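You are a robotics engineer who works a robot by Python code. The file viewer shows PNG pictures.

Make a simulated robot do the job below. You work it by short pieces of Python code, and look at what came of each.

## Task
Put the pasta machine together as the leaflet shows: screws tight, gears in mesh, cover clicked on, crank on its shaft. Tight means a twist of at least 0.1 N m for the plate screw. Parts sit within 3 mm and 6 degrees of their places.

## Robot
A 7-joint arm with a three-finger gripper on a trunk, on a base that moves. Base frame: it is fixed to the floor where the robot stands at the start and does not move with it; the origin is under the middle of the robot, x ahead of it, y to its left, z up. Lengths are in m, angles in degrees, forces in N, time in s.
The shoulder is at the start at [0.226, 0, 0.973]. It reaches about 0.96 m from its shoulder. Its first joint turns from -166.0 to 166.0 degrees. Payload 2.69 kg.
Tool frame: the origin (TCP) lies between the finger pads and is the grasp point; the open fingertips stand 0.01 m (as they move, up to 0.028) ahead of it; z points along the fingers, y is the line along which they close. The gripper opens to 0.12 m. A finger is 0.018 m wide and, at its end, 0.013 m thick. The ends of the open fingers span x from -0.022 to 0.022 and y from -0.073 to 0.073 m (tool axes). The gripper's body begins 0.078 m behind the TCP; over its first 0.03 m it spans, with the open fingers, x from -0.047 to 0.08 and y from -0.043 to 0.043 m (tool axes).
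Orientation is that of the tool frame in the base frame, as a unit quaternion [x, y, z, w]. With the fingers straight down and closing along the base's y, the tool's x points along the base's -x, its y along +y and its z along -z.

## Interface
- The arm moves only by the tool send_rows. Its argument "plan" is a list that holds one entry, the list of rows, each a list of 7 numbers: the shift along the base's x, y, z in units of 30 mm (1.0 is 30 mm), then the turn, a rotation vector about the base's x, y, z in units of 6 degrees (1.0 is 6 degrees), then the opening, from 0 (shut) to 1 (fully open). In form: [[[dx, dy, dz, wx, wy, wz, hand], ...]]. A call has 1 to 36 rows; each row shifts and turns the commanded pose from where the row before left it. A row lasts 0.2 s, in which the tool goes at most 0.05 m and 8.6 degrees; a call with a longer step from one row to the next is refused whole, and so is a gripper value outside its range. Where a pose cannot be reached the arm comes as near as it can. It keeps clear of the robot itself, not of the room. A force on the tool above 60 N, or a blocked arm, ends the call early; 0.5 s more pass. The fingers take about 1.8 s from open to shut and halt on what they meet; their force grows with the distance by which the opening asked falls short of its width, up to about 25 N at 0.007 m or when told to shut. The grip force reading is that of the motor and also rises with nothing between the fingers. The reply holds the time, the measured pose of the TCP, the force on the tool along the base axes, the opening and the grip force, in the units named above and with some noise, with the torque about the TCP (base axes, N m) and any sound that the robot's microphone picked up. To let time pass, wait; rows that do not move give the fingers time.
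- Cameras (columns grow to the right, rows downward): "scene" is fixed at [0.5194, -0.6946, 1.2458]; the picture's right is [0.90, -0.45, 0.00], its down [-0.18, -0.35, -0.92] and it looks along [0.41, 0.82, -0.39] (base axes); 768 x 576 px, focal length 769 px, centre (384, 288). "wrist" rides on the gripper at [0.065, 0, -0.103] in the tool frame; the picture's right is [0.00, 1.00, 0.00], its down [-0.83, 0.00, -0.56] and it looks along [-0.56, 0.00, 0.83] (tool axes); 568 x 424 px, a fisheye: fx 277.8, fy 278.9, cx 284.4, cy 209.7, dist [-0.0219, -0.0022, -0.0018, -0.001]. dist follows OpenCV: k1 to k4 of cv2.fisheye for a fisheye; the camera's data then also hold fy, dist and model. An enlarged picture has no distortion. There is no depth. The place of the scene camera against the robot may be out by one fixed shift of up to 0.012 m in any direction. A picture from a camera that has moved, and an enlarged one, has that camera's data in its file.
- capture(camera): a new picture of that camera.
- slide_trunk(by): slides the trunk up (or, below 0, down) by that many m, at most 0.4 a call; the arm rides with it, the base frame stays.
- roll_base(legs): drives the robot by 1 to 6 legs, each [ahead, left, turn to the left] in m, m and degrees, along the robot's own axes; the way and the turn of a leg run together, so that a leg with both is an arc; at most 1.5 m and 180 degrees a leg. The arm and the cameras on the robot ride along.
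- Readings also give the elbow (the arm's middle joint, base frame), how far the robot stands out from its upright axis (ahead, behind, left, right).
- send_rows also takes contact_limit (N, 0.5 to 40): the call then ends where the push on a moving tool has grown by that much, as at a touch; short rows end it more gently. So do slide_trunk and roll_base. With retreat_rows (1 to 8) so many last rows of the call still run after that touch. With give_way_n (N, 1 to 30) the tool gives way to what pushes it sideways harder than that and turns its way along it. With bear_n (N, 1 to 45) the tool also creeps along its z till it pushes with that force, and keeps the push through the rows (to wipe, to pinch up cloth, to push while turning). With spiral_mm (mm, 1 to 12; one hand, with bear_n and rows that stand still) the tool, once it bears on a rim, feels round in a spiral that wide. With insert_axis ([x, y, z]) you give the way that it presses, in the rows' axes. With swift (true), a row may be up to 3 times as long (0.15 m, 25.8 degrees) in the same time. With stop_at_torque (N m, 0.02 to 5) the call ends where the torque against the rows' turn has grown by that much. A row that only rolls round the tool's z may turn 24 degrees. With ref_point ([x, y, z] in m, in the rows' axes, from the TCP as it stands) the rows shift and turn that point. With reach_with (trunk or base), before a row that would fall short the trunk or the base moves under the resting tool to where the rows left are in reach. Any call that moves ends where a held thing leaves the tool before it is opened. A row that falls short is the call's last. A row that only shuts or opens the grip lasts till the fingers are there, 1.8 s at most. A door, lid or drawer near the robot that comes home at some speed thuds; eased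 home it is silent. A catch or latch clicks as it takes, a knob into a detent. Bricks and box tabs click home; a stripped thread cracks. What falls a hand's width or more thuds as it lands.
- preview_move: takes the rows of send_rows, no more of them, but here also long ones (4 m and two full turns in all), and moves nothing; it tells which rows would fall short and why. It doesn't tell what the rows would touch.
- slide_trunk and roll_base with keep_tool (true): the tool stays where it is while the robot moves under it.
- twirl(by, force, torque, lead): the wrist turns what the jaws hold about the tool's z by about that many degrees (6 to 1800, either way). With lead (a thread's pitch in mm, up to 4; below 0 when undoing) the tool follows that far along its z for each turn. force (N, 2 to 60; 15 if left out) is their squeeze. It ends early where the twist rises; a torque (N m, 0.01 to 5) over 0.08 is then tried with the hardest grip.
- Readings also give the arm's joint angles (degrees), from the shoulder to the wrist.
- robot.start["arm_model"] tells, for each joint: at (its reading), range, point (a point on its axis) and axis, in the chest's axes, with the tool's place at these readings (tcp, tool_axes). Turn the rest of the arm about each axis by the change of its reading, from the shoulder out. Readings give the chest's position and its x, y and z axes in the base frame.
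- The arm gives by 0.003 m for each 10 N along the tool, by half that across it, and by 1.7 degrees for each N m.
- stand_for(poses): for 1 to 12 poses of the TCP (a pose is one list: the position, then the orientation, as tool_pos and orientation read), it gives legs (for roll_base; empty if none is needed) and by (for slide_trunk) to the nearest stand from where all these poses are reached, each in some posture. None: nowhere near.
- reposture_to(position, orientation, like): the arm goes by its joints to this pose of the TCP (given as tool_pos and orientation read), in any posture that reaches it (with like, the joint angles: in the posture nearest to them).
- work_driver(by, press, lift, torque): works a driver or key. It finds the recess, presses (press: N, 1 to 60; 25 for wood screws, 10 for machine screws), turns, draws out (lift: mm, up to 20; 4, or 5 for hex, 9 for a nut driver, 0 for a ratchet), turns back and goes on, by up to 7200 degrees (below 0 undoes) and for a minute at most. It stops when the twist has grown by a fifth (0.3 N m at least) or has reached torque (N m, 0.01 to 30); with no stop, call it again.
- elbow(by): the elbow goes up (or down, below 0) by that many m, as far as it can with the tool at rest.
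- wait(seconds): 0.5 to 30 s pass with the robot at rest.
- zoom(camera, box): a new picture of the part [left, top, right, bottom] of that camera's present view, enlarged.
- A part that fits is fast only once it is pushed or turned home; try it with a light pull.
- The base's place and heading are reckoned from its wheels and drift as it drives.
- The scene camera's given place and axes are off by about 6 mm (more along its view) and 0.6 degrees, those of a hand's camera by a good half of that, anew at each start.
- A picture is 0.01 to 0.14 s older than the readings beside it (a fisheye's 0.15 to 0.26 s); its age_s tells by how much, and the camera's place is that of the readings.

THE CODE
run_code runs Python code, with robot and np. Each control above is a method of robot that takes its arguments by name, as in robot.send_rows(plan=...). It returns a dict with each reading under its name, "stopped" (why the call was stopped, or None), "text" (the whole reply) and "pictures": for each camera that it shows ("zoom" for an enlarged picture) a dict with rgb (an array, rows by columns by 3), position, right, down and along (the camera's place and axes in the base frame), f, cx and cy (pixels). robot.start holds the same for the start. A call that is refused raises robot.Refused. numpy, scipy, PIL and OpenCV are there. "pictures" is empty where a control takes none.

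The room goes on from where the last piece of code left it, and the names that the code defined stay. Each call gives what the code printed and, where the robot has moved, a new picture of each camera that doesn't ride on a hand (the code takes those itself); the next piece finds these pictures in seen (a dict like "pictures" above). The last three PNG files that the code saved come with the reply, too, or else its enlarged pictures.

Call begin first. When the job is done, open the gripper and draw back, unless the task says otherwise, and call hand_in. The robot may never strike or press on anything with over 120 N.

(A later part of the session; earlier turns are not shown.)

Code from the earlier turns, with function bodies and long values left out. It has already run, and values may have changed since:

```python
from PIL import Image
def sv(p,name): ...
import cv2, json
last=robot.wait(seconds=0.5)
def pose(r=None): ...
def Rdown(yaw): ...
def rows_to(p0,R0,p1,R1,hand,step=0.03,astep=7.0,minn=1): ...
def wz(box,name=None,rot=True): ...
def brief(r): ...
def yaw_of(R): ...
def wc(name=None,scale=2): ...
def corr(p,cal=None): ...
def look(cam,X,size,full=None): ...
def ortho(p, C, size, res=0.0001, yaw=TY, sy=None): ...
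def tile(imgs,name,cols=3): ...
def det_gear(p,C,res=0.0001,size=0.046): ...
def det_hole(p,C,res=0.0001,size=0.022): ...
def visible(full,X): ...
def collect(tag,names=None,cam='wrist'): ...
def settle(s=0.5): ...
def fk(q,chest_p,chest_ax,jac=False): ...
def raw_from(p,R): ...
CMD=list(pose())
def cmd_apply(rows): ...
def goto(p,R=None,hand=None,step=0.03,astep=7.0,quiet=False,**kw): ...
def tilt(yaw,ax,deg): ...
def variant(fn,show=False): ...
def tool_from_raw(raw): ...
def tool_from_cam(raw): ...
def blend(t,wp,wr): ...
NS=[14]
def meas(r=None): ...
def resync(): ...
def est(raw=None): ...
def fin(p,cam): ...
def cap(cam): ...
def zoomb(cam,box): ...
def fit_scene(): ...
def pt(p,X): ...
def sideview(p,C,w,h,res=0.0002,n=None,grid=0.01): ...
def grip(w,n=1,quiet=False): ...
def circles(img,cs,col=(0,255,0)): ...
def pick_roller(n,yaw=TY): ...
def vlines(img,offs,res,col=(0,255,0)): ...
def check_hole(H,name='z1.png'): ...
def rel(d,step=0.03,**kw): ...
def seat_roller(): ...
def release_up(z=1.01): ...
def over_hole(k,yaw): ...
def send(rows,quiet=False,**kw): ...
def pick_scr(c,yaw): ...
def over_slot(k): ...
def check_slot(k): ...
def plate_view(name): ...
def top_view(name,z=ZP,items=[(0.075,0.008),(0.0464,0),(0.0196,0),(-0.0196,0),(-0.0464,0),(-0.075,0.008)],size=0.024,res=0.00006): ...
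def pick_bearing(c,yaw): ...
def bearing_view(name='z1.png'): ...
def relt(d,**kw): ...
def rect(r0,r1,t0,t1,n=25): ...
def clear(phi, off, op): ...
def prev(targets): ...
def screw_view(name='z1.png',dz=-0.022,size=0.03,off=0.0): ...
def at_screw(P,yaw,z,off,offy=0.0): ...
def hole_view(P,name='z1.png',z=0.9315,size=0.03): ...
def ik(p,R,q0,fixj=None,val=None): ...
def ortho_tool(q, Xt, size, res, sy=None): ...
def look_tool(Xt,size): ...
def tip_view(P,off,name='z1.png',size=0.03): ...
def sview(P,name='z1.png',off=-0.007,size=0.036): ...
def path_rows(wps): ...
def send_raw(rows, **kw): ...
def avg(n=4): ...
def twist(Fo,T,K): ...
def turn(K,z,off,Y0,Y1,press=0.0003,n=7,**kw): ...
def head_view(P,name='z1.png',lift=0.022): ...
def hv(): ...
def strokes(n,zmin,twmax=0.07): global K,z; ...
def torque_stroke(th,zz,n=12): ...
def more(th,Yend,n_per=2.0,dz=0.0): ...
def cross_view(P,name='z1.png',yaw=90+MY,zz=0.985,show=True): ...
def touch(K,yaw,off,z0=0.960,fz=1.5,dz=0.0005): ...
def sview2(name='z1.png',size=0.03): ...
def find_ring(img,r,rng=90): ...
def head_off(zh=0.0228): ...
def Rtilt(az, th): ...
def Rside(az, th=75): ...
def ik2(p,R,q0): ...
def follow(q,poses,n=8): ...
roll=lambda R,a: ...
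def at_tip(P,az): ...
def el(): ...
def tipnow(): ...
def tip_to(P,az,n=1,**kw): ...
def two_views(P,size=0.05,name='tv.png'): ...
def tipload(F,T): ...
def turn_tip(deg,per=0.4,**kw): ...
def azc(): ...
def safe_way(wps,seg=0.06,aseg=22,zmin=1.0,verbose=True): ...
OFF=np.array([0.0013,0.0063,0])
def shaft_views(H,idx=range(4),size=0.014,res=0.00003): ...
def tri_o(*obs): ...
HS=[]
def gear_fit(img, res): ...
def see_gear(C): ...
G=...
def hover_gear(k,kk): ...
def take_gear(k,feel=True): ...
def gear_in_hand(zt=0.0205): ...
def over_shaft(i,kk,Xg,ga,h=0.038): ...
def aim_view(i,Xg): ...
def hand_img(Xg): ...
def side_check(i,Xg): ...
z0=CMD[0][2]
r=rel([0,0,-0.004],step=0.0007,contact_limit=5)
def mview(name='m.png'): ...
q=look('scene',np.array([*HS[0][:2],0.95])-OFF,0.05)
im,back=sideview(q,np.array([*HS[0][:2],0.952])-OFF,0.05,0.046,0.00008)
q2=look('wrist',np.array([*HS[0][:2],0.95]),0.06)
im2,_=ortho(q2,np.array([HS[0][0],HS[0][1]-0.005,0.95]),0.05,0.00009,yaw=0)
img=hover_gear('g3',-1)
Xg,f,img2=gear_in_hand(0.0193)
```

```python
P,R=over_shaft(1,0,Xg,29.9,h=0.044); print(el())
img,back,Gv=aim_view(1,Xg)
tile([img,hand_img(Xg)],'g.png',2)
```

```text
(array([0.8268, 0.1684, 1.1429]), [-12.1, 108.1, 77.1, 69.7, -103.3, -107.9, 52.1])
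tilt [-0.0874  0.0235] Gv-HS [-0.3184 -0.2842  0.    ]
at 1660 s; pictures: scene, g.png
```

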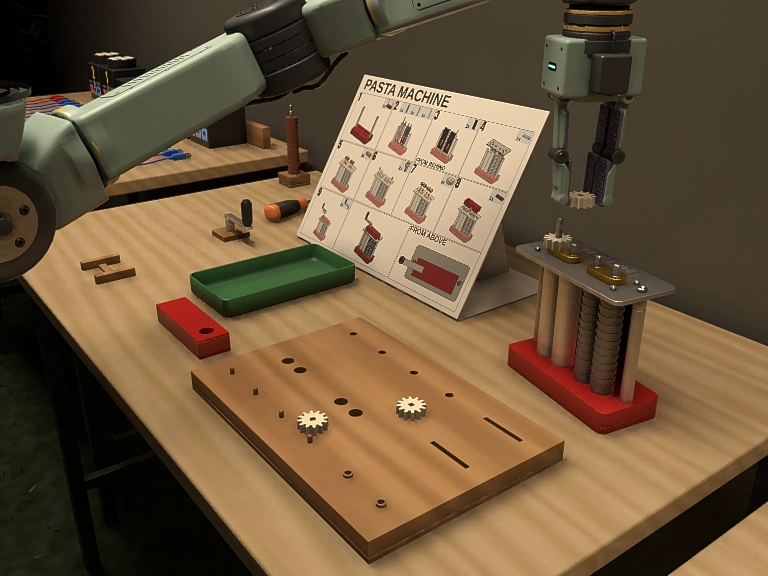

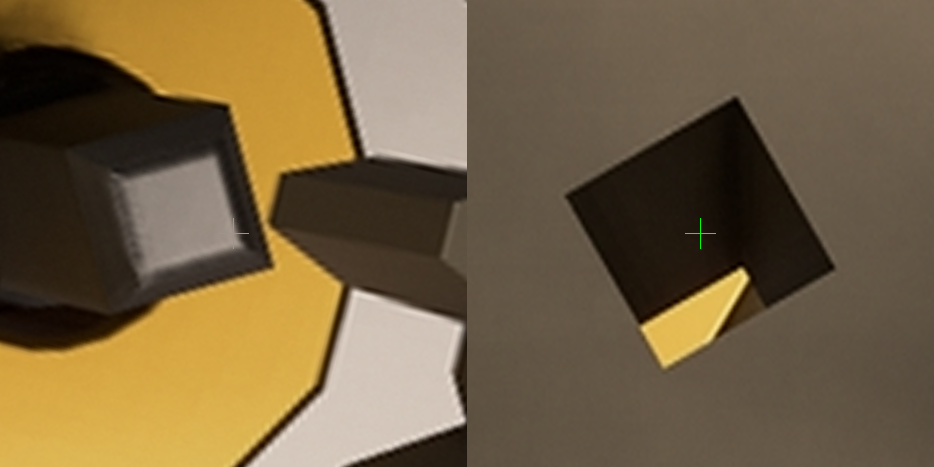

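```python
rel([0.0004,0.001,0],quiet=True)
rel([0,0,-0.036],step=0.008,contact_limit=3); settle()
im=side_check(1,Xg)
q=look_tool(Xg,0.05); im2,_=ortho_tool(q,Xg,0.045,0.00007)
tile([im,im2],'g.png',2)
```

```text
t 1661.9 pos [ 1.064  -0.0749  0.9896] yaw -104.2 F [0.3, -0.4, -0.2] T [-0.02, 0.01, 0.02] w 0.0292 ff 24.7 | stops so far: 1
at 1662 s; pictures: scene, g.png
```

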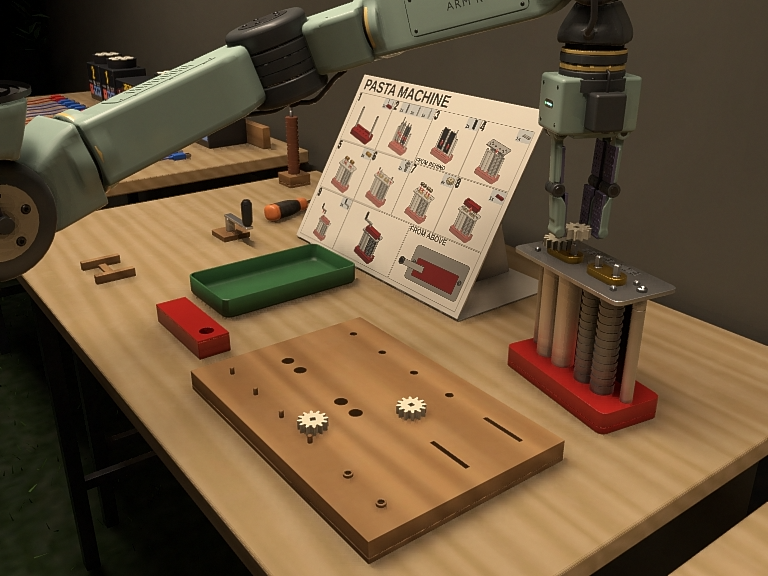

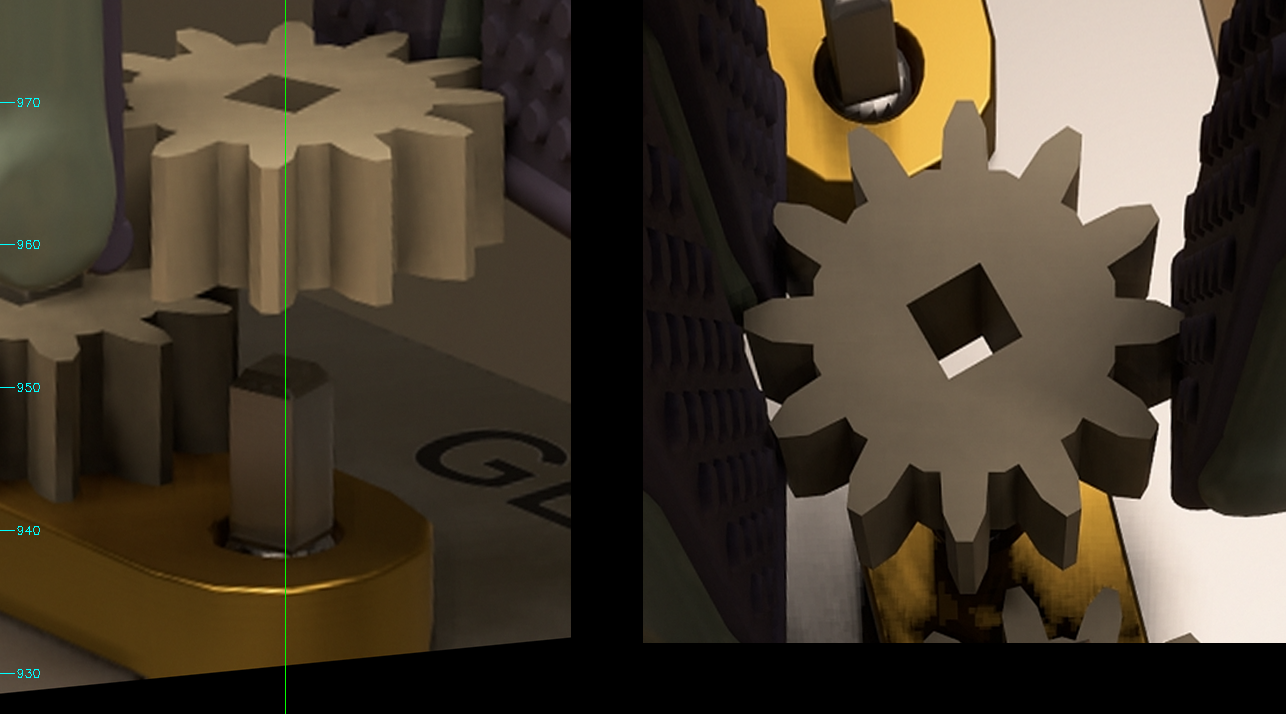

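```python
z0=CMD[0][2]
r=rel([0,0,-0.025],step=0.001,contact_limit=3); print((CMD[0][2]-z0)*1000, avg(2))
settle()
q=look('scene',np.array([*HS[1][:2],0.95])-OFF,0.06); q2=look_tool(Xg+[0.008,0,0],0.06); im2,_=ortho_tool(q2,Xg+[0.008,0,0],0.05,0.00009)
tile([q['rgb'],im2],'g.png',2)
```

```text
t 1667.7 pos [ 1.0628 -0.0757  0.9694] yaw -104.2 F [-0.2, 0.0, -0.1] T [-0.01, -0.02, 0.0] w 0.0292 ff 25.0 | stops so far: 1 ; stopped in row 24: the force on the tool changed by as much as was asked; the commanded pose now lies on the row's line, as far along as the tool got
-20.96823009951121 (array([-0.075, -0.04 ,  0.1  ]), array([0.015, 0.02 , 0.01 ]))
at 1669 s; pictures: scene, g.png
```

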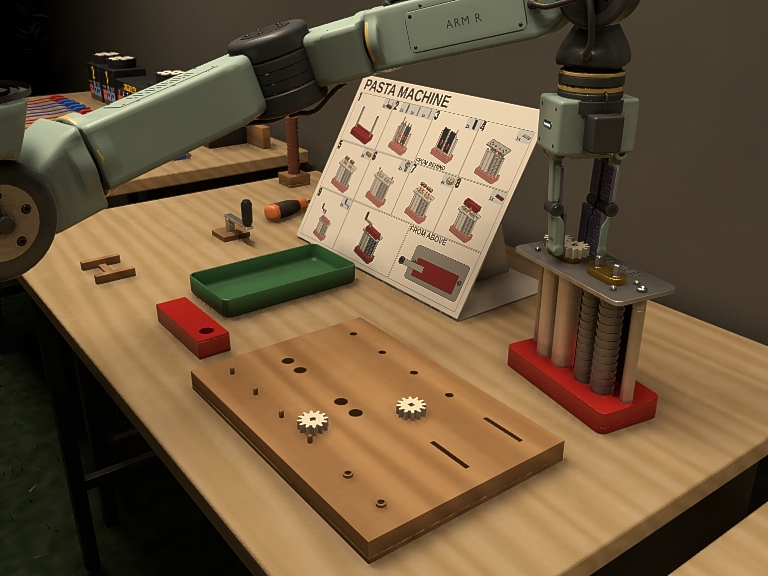

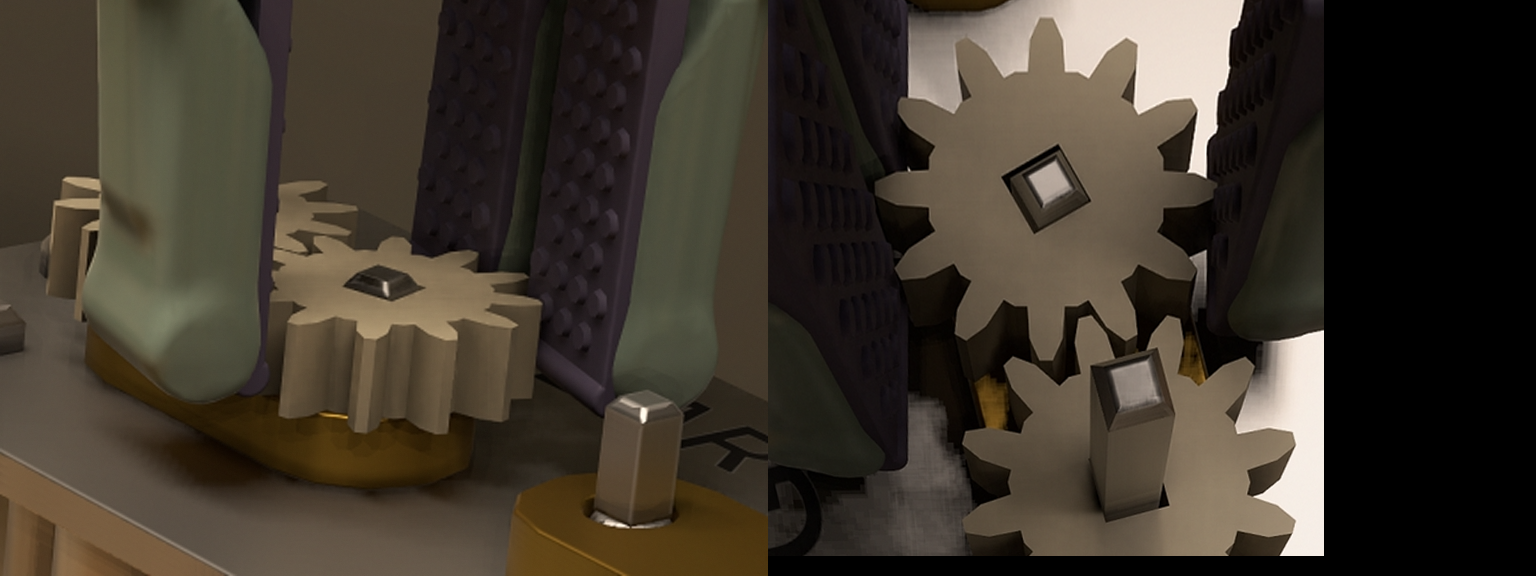

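```python
def let_go():
    rel([0,0,0.0003],quiet=True); grip(0.037,3,quiet=True)
    rel([0,0,0.012],step=0.004,quiet=True,contact_limit=3); rel([0,0,0.048],step=0.02,quiet=True)
let_go()
safe_way([([0.96,-0.08,1.02],-89.65)],seg=0.12,verbose=False)
img=hover_gear('g2',0)
take_gear('g2')
Xg,f,img2=gear_in_hand(0.0193); print(Xg*1000,f[1:4])
P,R=over_shaft(2,0,Xg,f[3],h=0.044); print(el())
img3,back,Gv=aim_view(2,Xg)
tile([img2,img3,hand_img(Xg)],'g.png',3)
```

```text
g2 [ 0.8596 -0.0878  0.814 ] 7.6 ((6.16, 6.13), 7.6, np.float64(7.6))
gear in tool [-0.3475 -0.3791 37.9681] yaw -82.34239796348865
t 1682.5 pos [ 0.8595 -0.0885  0.8327] yaw -82.3 F [-0.6, -0.1, -0.2] T [0.03, 0.02, 0.02] w 0.0398 ff 0.0 | stops so far: 1 ; stopped in row 10: the force on the tool changed by as much as was asked; the commanded pose now lies on the row's line, as far along as the tool got
touch at [ 0.8588 -0.0879  0.8304]
t 1684.7 pos [ 0.859  -0.0878  0.8344] yaw -82.3 F [0.1, -0.9, -0.1] T [-0.03, -0.02, 0.0] w 0.0292 ff 24.8 | mean force: [-0.1, -0.02, 0.26] ; stops so far: 1
(array([-0.09,  0.2 ,  0.25]), array([-0.03, -0.01,  0.01]))
t 1687.4 pos [ 0.8595 -0.0875  0.8903] yaw -82.3 F [0.1, -0.6, 0.0] T [0.03, 0.02, -0.01] w 0.0292 ff 25.3 | stops so far: 1
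[-0.2  0.8 19.3] ((6.0, 6.08), 0.0, np.float64(0.0))
(array([0.8365, 0.1387, 1.1493]), [-6.8, 108.6, 78.6, 66.2, -103.0, -107.4, 35.4])
tilt [ 0.1357 -0.1414] Gv-HS [0.1191 0.1043 0.    ]
at 1694 s; pictures: scene, g.png
```

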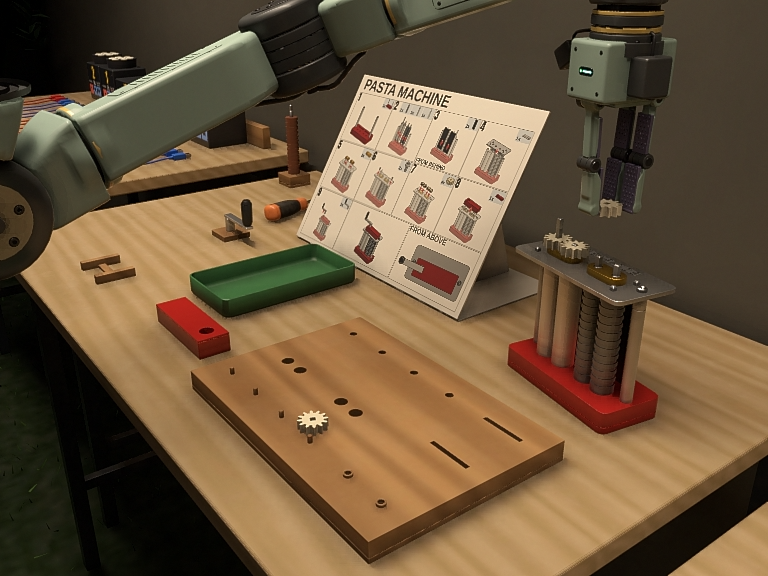

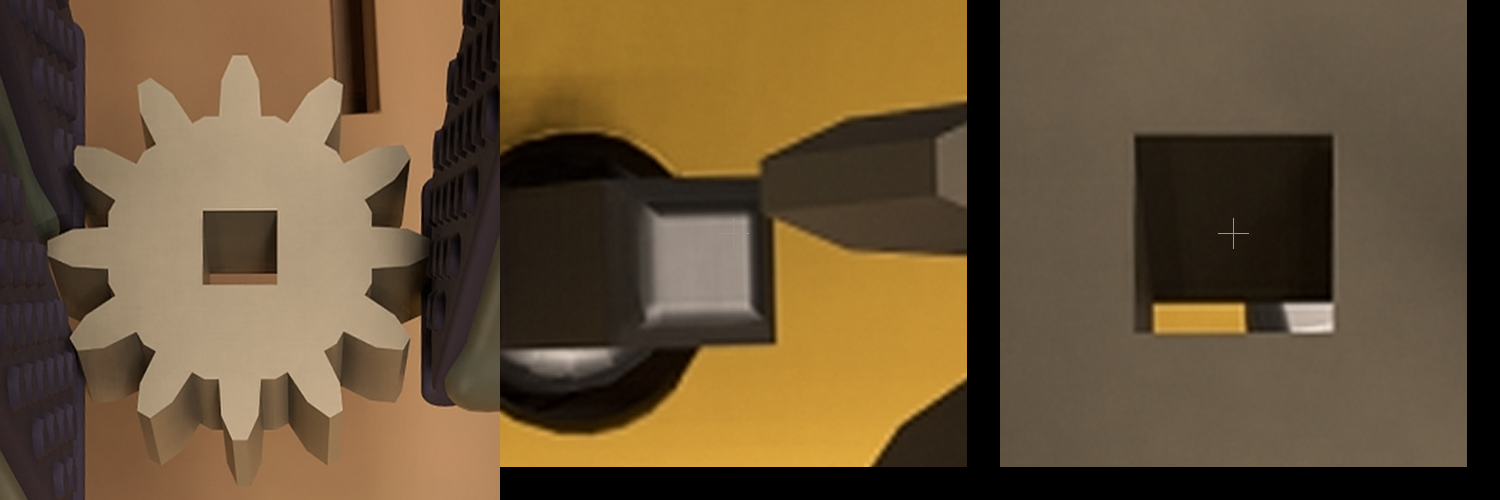

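```python
rel([-0.0007,0.0005,0],quiet=True)
rel([0,0,-0.036],step=0.008,contact_limit=3); settle()
im=side_check(2,Xg)
q=look_tool(Xg,0.05); im2,_=ortho_tool(q,Xg,0.045,0.00007)
tile([im,im2],'g.png',2)
```

```text
t 1696.3 pos [ 1.0627 -0.1152  0.993 ] yaw -89.0 F [0.5, 0.0, -0.3] T [-0.01, 0.0, 0.01] w 0.0292 ff 24.9 | stops so far: 1
at 1697 s; pictures: scene, g.png
```

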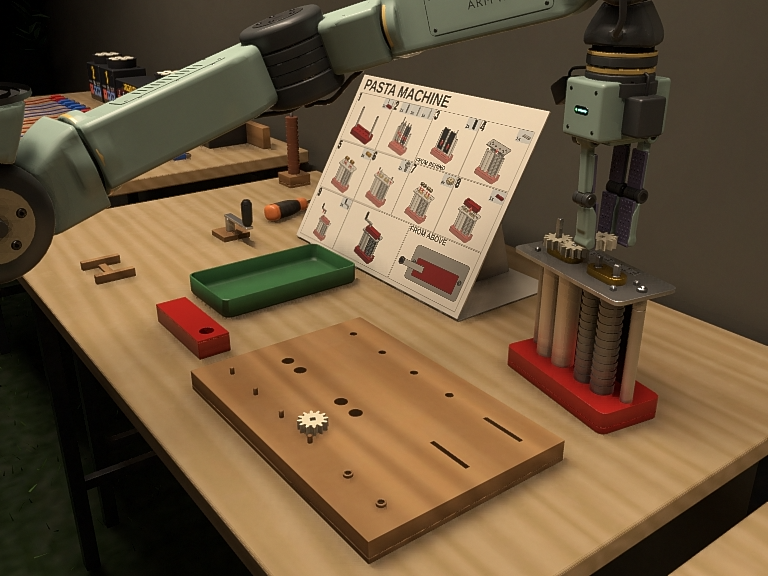

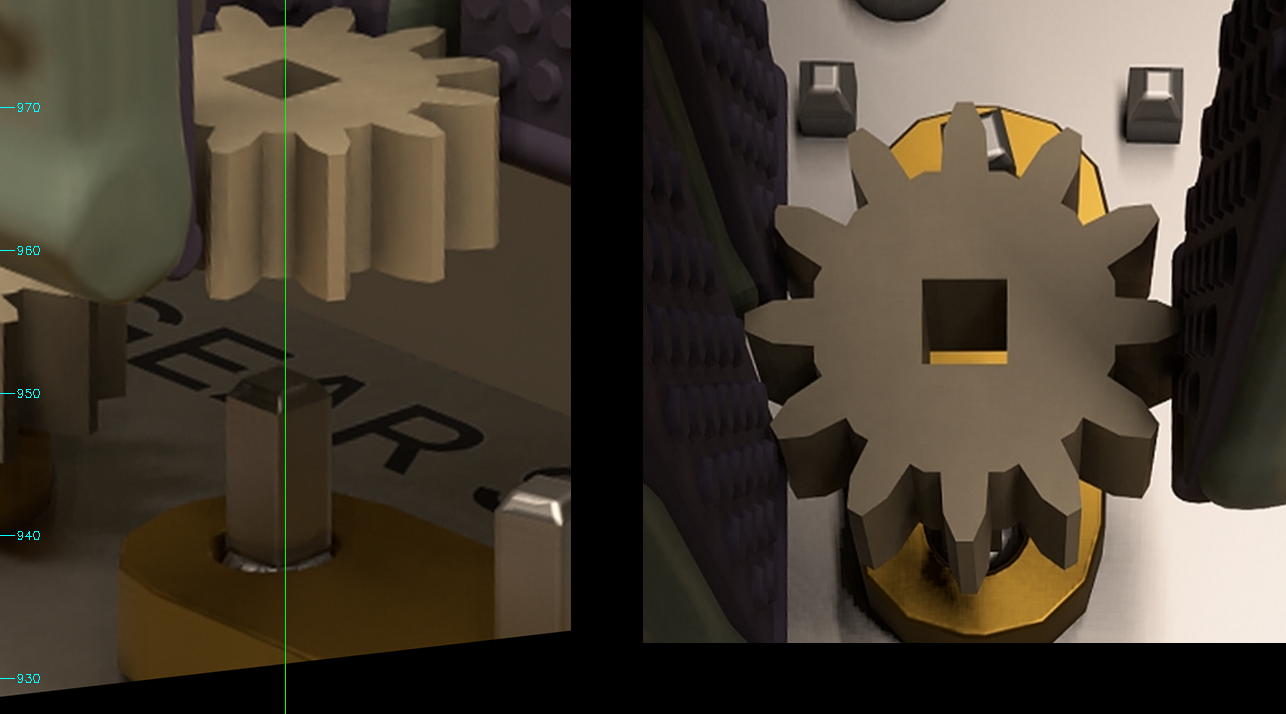

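```python
rel([-0.0001,0.0002,0],quiet=True)
z0=CMD[0][2]
r=rel([0,0,-0.027],step=0.001,contact_limit=3); print((CMD[0][2]-z0)*1000, avg(2))
settle()
q=look('scene',np.array([*HS[2][:2],0.95])-OFF,0.06); q2=look_tool(Xg,0.06); im2,_=ortho_tool(q2,Xg,0.05,0.00009)
tile([q['rgb'],im2],'g.png',2)
```

```text
t 1703.1 pos [ 1.0641 -0.1146  0.97  ] yaw -89.0 F [0.4, 0.2, 0.5] T [0.01, -0.02, -0.03] w 0.0292 ff 25.1 | stops so far: 1 ; stopped in row 26: the force on the tool changed by as much as was asked; the commanded pose now lies on the row's line, as far along as the tool got
-20.694541268384214 (array([ 0.1 , -0.09,  0.24]), array([ 0.01 , -0.005,  0.02 ]))
at 1705 s; pictures: scene, g.png
```

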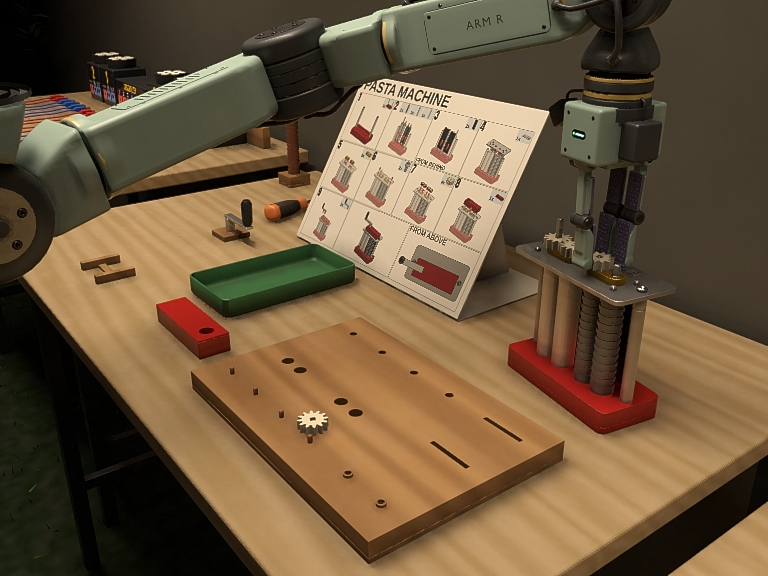

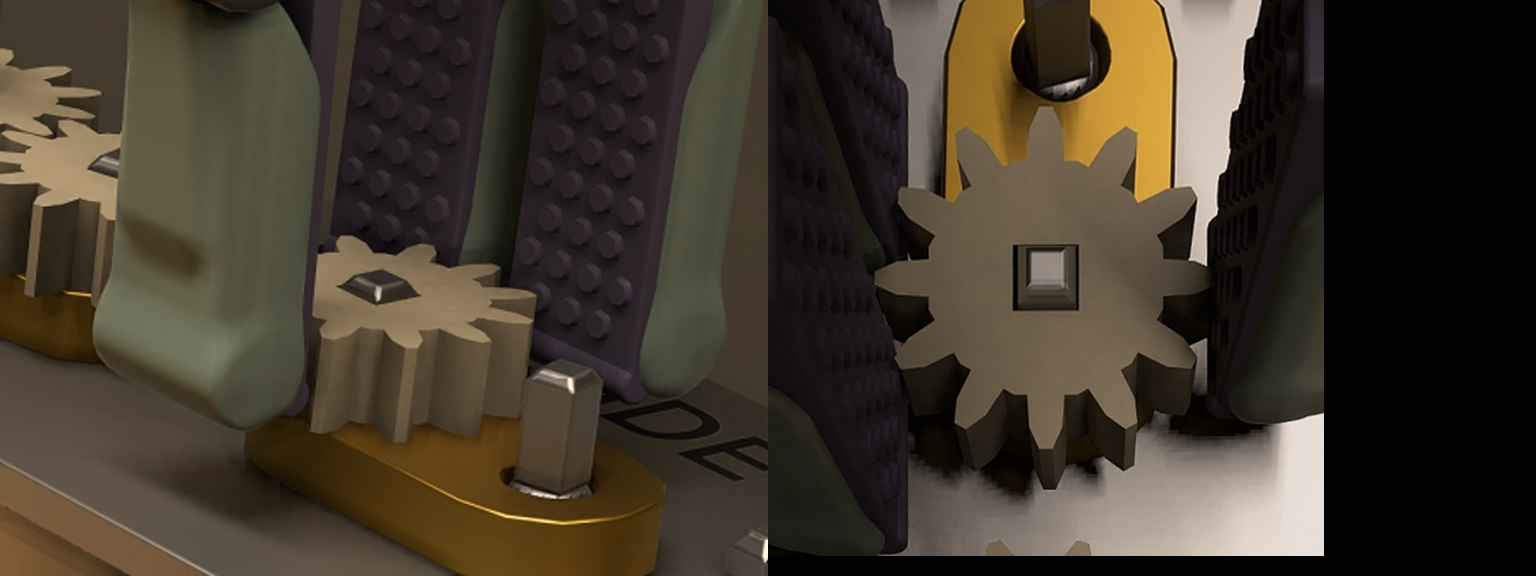

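```python
let_go()
safe_way([([0.96,-0.09,1.02],-95)],seg=0.12,verbose=False)
img=hover_gear('g4',-1); print(el()); wc('w.png')
q=look('wrist',G['g4'],0.12); p_,R_=q['tool']; zt=p_[2]-0.812
im,_=ortho_tool(q,np.array([0,0,zt]),0.11,0.0002)
def tp(x,y): return (int(275-y/0.0002),int(275+x/0.0002))
for a,b in (((-0.022,0.014),(0.022,0.0335)),((-0.009,-0.0335),(0.009,-0.015))): cv2.rectangle(im,tp(*a),tp(*b),(0,255,0),1)
Image.fromarray(im).save('g.png')
```

```text
g4 [ 0.7521 -0.0655  0.814 ] -13.8 ((1.35, 1.21), -6.3, np.float64(-13.8))
gear in tool [-4.7867 -5.8737 37.2968] yaw -135.44830031073576
(array([0.7852, 0.2919, 1.0654]), [-32.8, 95.0, 79.2, 141.4, -101.5, -92.7, 35.8])
at 1715 s; pictures: scene, w.png, g.png
```

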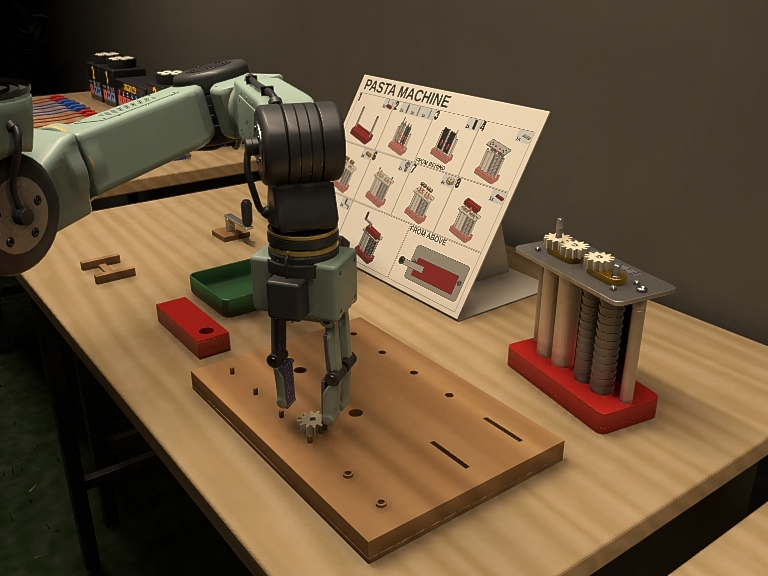

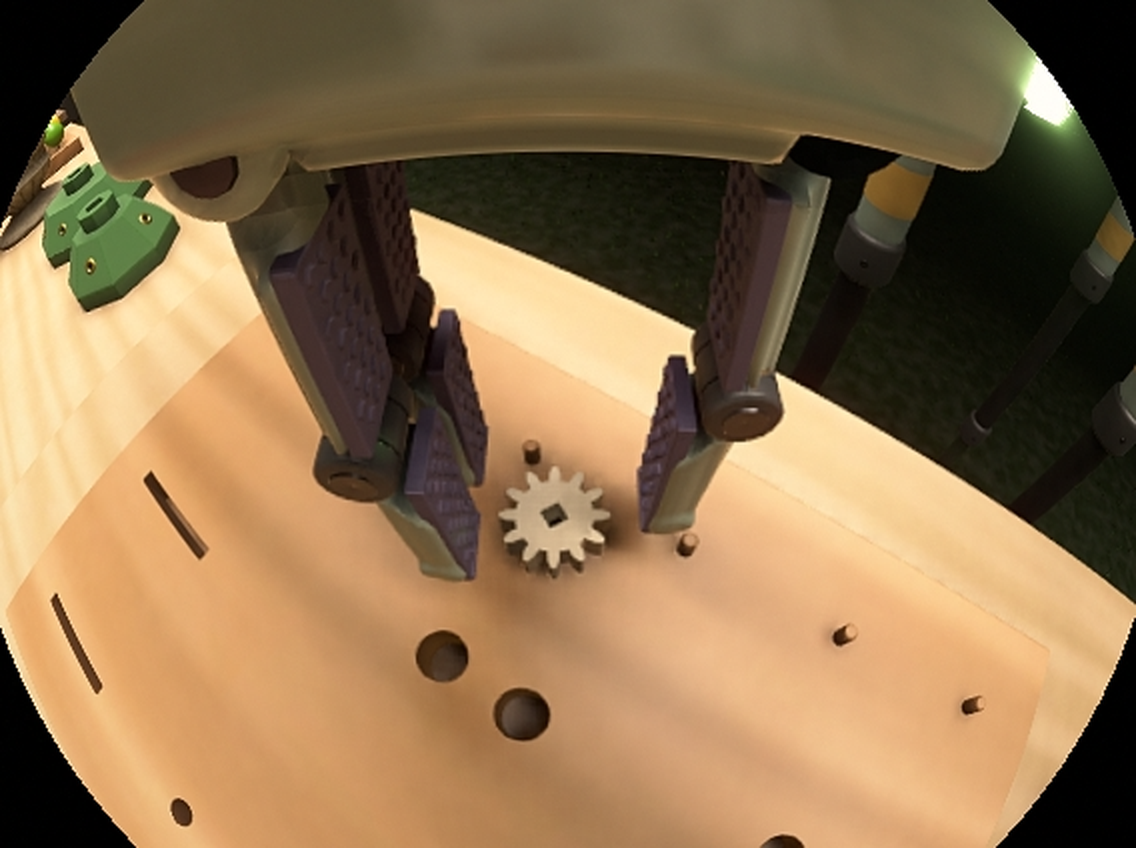

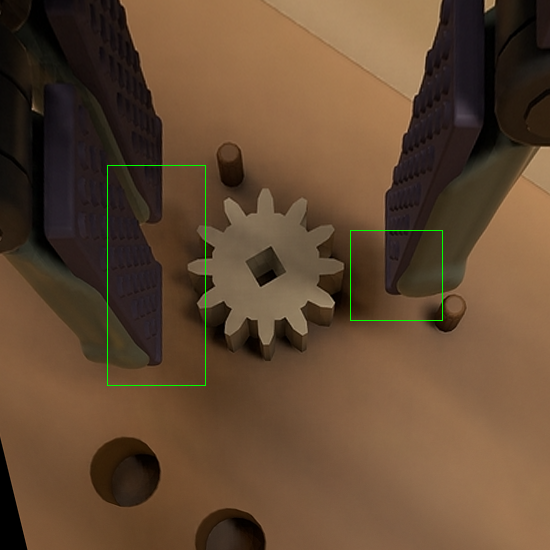

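```python
G['g4']=p_+R_.apply([-0.00065,0.0018,p_[2]-0.814]); print(G['g4'])
grip(0.036,2,quiet=True)
take_gear('g4')
q=look_tool([0,0,0.0193],0.05); img2,bk=ortho_tool(q,np.array([0,0,0.0193]),0.04,0.00008)
try:
    f=gear_fit(img2,0.00008); Xg=bk(*f[0]); print(Xg*1000,f[1:4])
except Exception as e: print(e)
Image.fromarray(img2).save('g.png')
```

```text
[ 0.7604 -0.0683  0.814 ]
t 1719.3 pos [ 0.7605 -0.0691  0.8325] yaw -135.4 F [-0.3, 0.2, 0.1] T [-0.01, 0.03, -0.02] w 0.0359 ff 0.0 | stops so far: 1 ; stopped in row 9: the force on the tool changed by as much as was asked; the commanded pose now lies on the row's line, as far along as the tool got
touch at [ 0.7604 -0.0683  0.8296]
t 1721.4 pos [ 0.7594 -0.0694  0.8353] yaw -135.4 F [0.2, 0.3, 0.9] T [0.03, 0.0, 0.03] w 0.0292 ff 25.3 | mean force: [-0.26, -0.02, -0.09] ; stops so far: 1
(array([ 0.15,  0.14, -0.07]), array([-0.01,  0.02,  0.03]))
t 1724.2 pos [ 0.7611 -0.069   0.8912] yaw -135.4 F [-0.6, 0.5, -0.2] T [-0.01, 0.0, -0.04] w 0.0292 ff 24.6 | stops so far: 1
attempt to get argmax of an empty sequence
at 1725 s; pictures: scene, g.png
```

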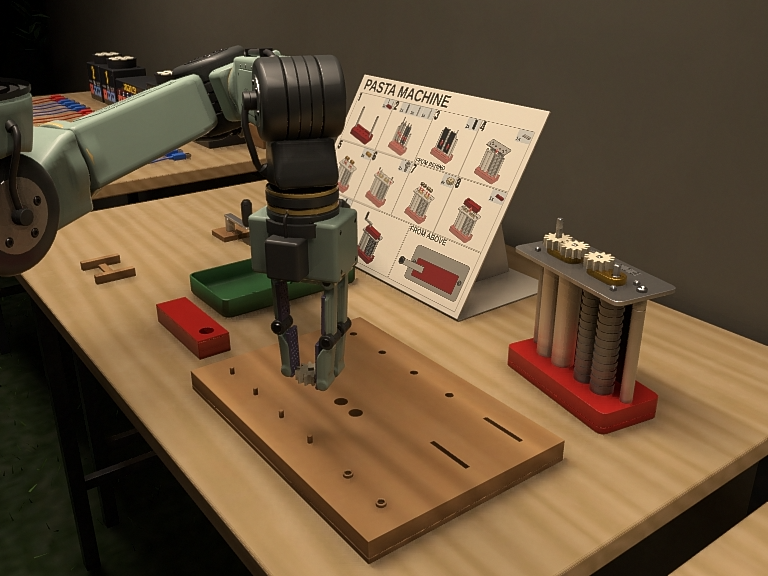

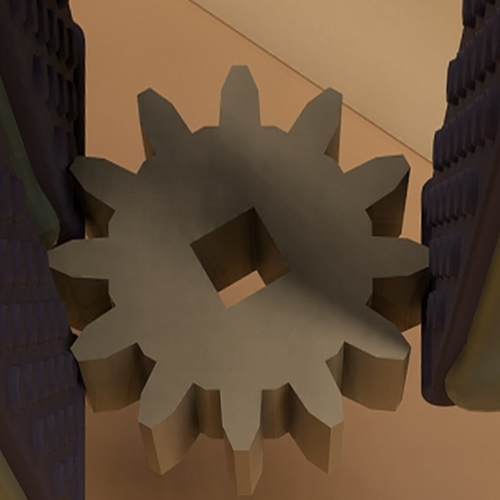

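```python
Xg=bk(239.75,257.5); print(Xg*1000)
P,R=over_shaft(3,0,Xg,30.1,h=0.044); print(el())
img3,back,Gv=aim_view(3,Xg)
q=look('wrist',np.array([*HS[2][:2],0.95]),0.07); im,_=ortho(q,np.array([HS[2][0],HS[2][1]-0.005,0.95]),0.05,0.0001,yaw=0)
tile([im,img3,hand_img(Xg)],'g.png',3)
```

```text
[ 0.64  0.78 19.3 ]
!! off cmd by [-0.296  -1.1269  3.0037]
!! off cmd by [0.8792 0.4567 4.5071]
!! off cmd by [ 0.666  -0.2581  3.7272]
(array([0.8315, 0.1126, 1.1624]), [-3.0, 111.5, 83.7, 62.9, -106.9, -104.9, 51.7])
tilt [-0.0305 -0.0065] Gv-HS [ 0.4617 -0.4539  0.    ]
at 1731 s; pictures: scene, g.png
```

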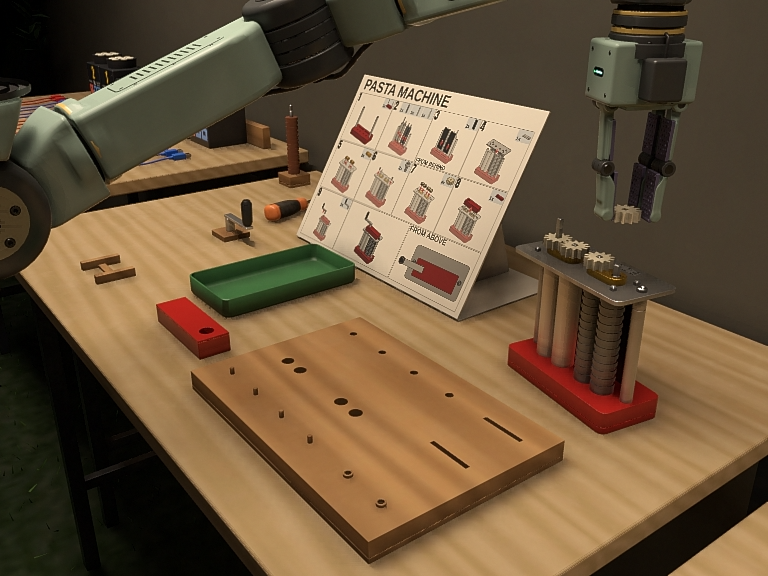

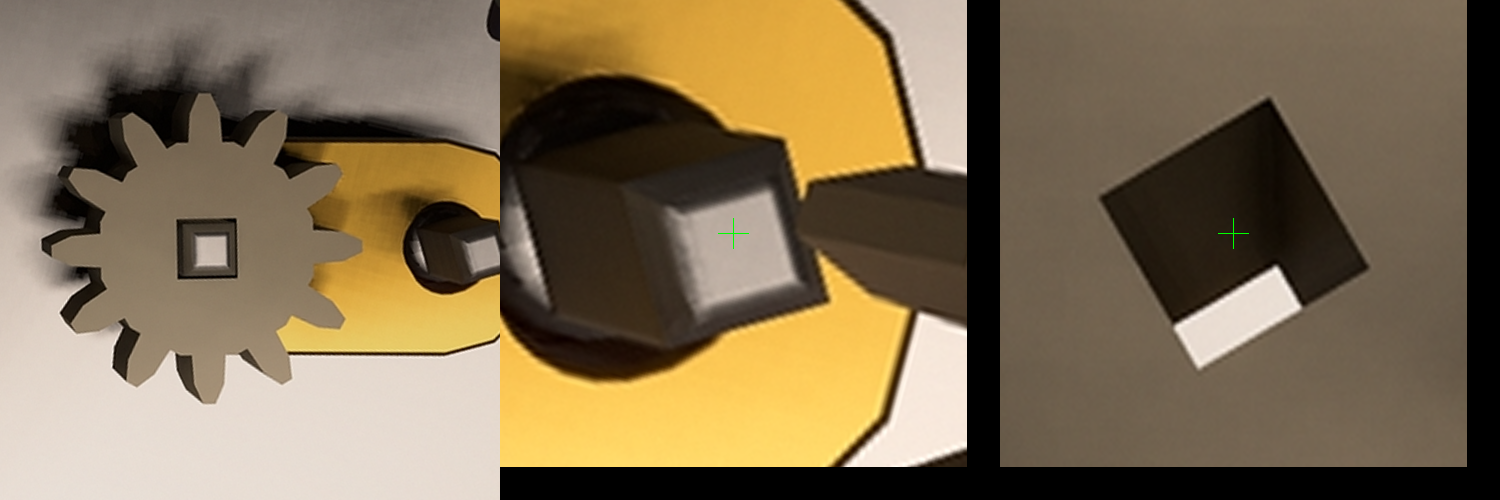

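```python
print(CMD[0],meas()[0]); CMD[0][2]=meas()[0][2]; NS[0]=3
rel([-0.00035,-0.0004,0],quiet=True)
rel([0,0,0.990-CMD[0][2]],step=0.008,contact_limit=3); settle()
im=side_check(3,Xg)
q=look_tool(Xg,0.05); im2,_=ortho_tool(q,Xg,0.045,0.00007)
tile([im,im2],'g.png',2)
```

```text
[ 1.0632 -0.1414  1.026 ] [ 1.0637 -0.1417  1.0298]
t 1733.8 pos [ 1.0625 -0.1417  0.9895] yaw -105.4 F [-0.2, 0.6, -0.4] T [0.0, -0.02, -0.02] w 0.0292 ff 24.8 | stops so far: 1
at 1734 s; pictures: scene, g.png
```

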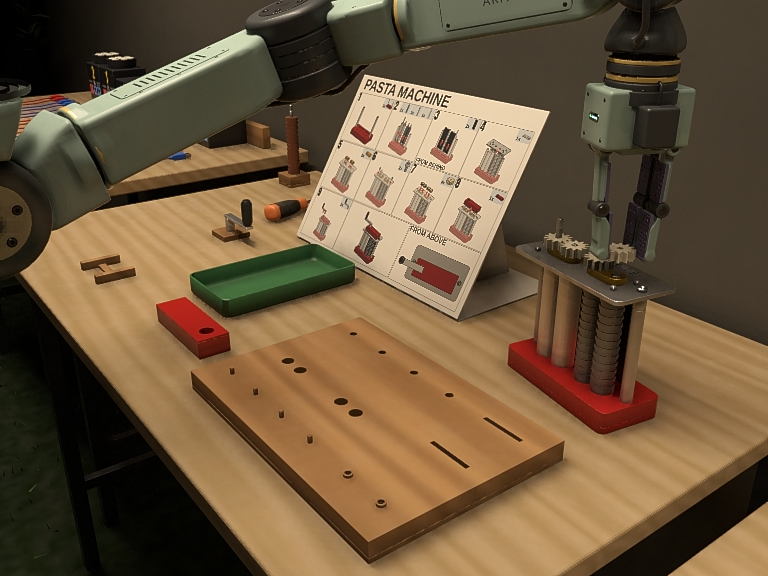

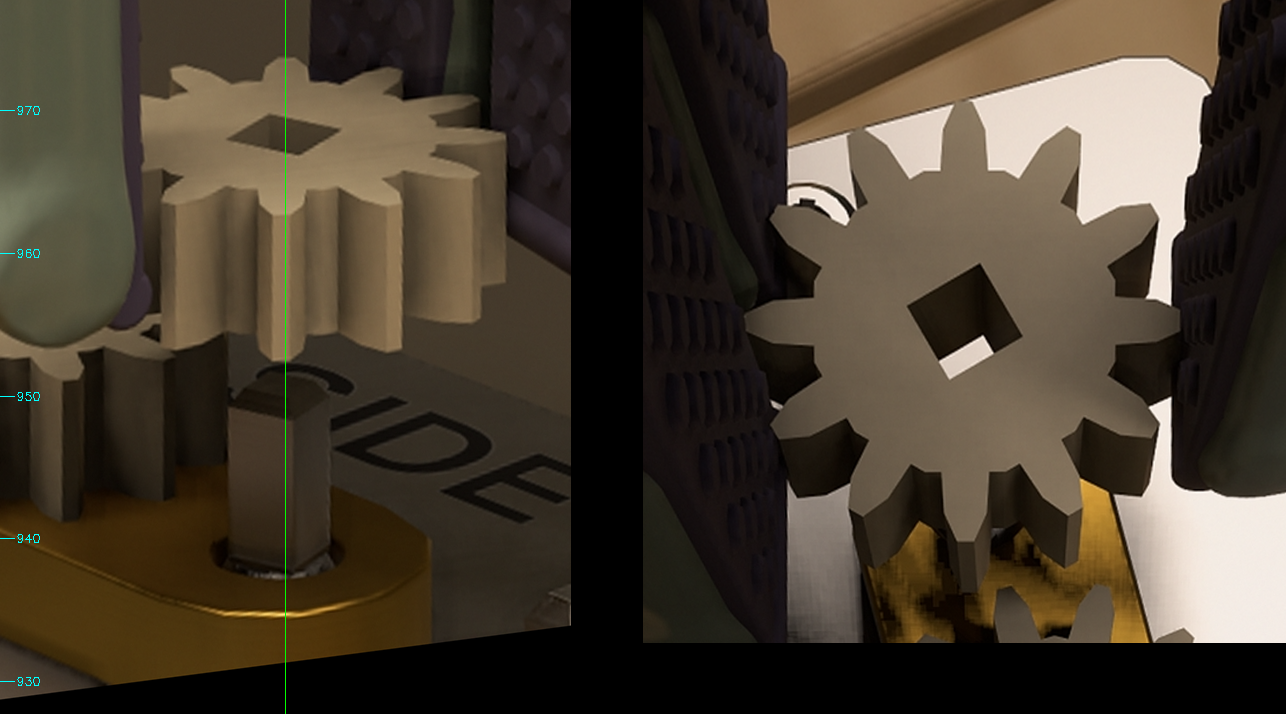

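```python
rel([-0.0001,0.0003,0],quiet=True)
z0=CMD[0][2]
r=rel([0,0,-0.024],step=0.001,contact_limit=3); dz=(CMD[0][2]-z0)*1000; print(dz, avg(2))
settle()
q=look('scene',np.array([*HS[3][:2],0.95])-OFF,0.06); q2=look_tool(Xg+[0.008,0,0],0.06); im2,_=ortho_tool(q2,Xg+[0.008,0,0],0.05,0.00009)
tile([q['rgb'],im2],'g.png',2)
if dz<-17.5:
    let_go(); goto([1.063,-0.135,1.03],-89.65,hand=0.75,quiet=True); settle()
    C=np.array([1.0638,-0.0945,0.950])
    q=look('wrist',C,0.17); im,bk=ortho(q,C,0.16,0.00012,yaw=0,sy=0.06); Image.fromarray(im).save('t.png'); mview()
```

```text
t 1739.3 pos [ 1.0621 -0.1434  0.9694] yaw -105.4 F [1.2, -0.5, 0.9] T [0.02, -0.02, 0.01] w 0.0292 ff 24.9 | stops so far: 1 ; stopped in row 21: the force on the tool changed by as much as was asked; the commanded pose now lies on the row's line, as far along as the tool got
-19.55448147062322 (array([0.05 , 0.16 , 0.115]), array([-0.015, -0.025,  0.025]))
at 1746 s; pictures: scene, g.png, t.png, m.png
```

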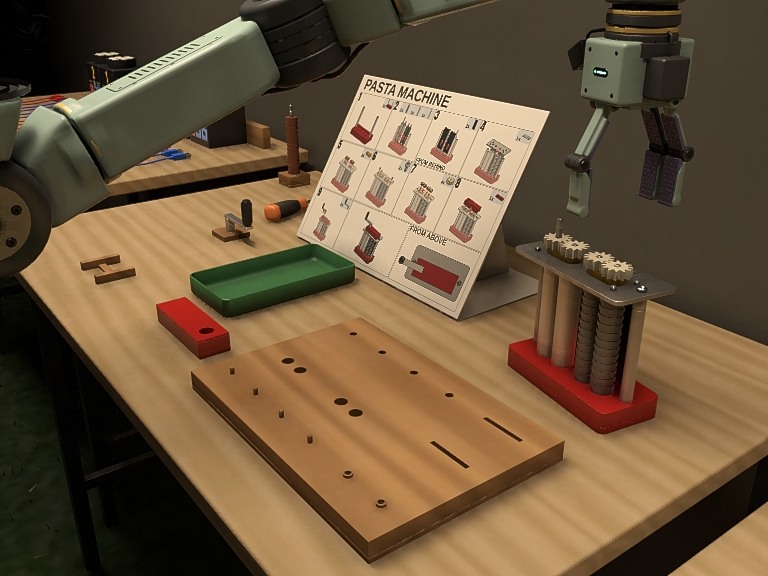

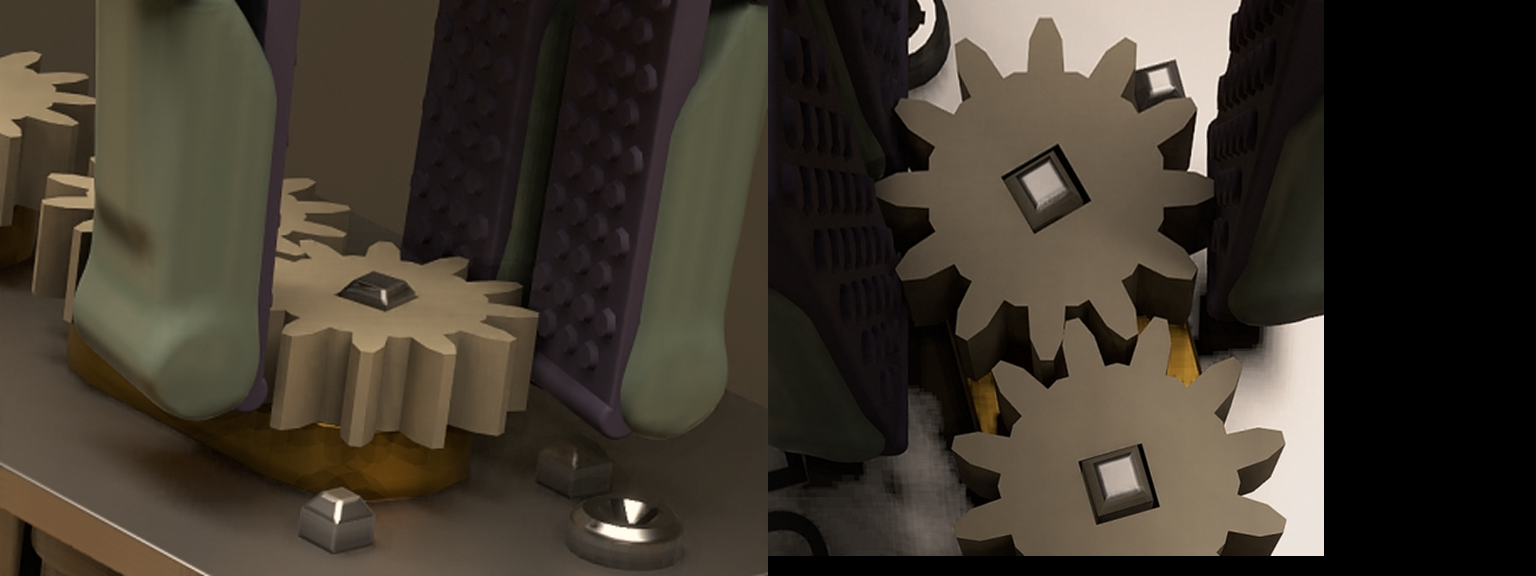

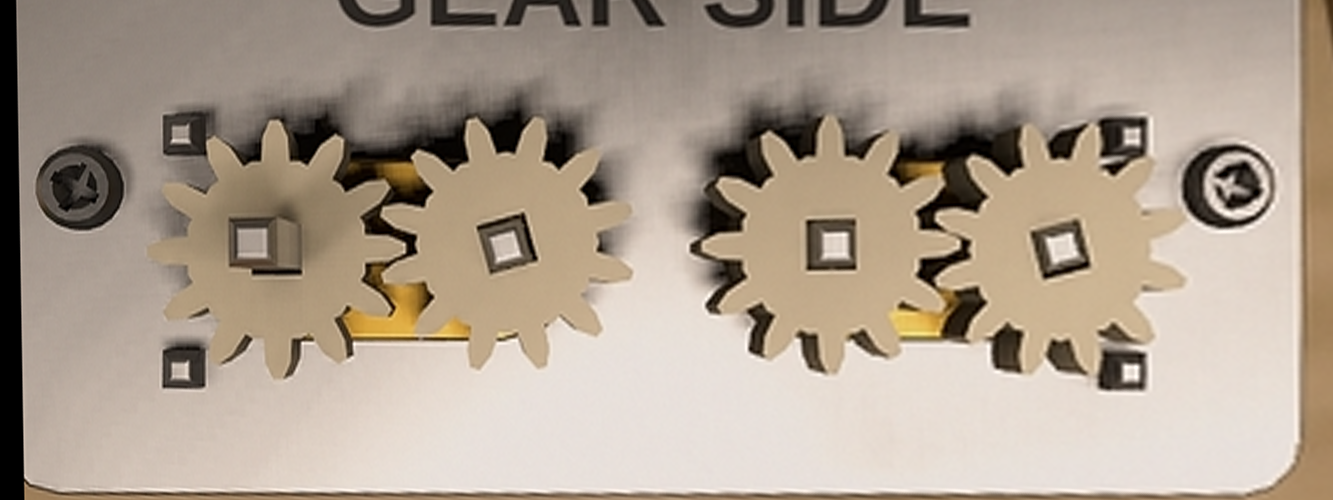

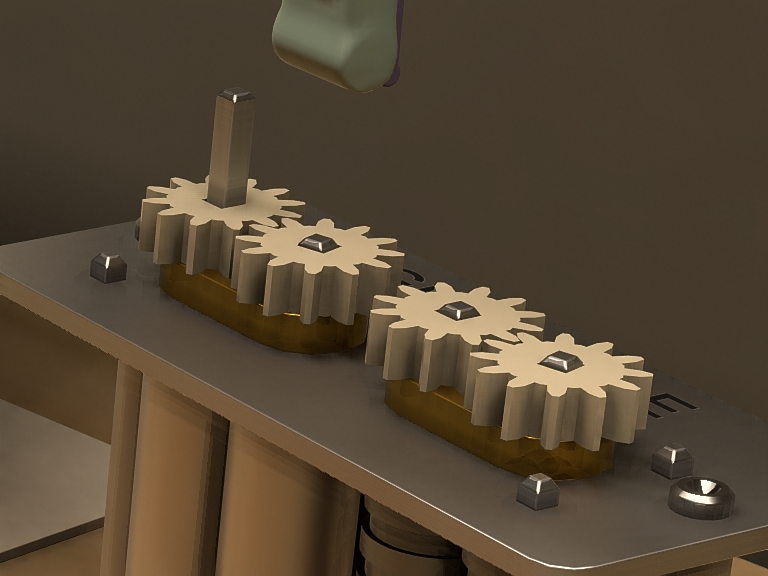

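```python
Mc=np.array([1.0638,-0.0945,0.9375]); mv=np.array([-np.sin(np.radians(0.55)),np.cos(np.radians(0.55)),0]); mu=np.array([mv[1],-mv[0],0])
PEG=[Mc+mv*a+mu*b for a in (0.0613,-0.0613) for b in (0.0156,-0.0156)]
def peg_views(idx=range(4)):
    full=cap('wrist'); out=[]
    for i in idx:
        q=look('wrist',PEG[i],0.02,full); out.append((q,)+ortho(q,PEG[i],0.012,0.00003,yaw=0))
    return out
PV=peg_views(); tile([v[1] for v in PV],'g.png',4)
sv(look('scene',np.array([0.70,0.23,0.795]),0.12),'c.png')
print(last['joint angles'], last['trunk travel left (down, up)'], last['chest position'])
```

```text
[-4.1, 111.5, 83.3, 64.0, -106.9, -104.9, 35.9] [-0.603, 0.01] [0.4008, 0.0608, 1.0271]
at 1746 s; pictures: g.png, c.png
```

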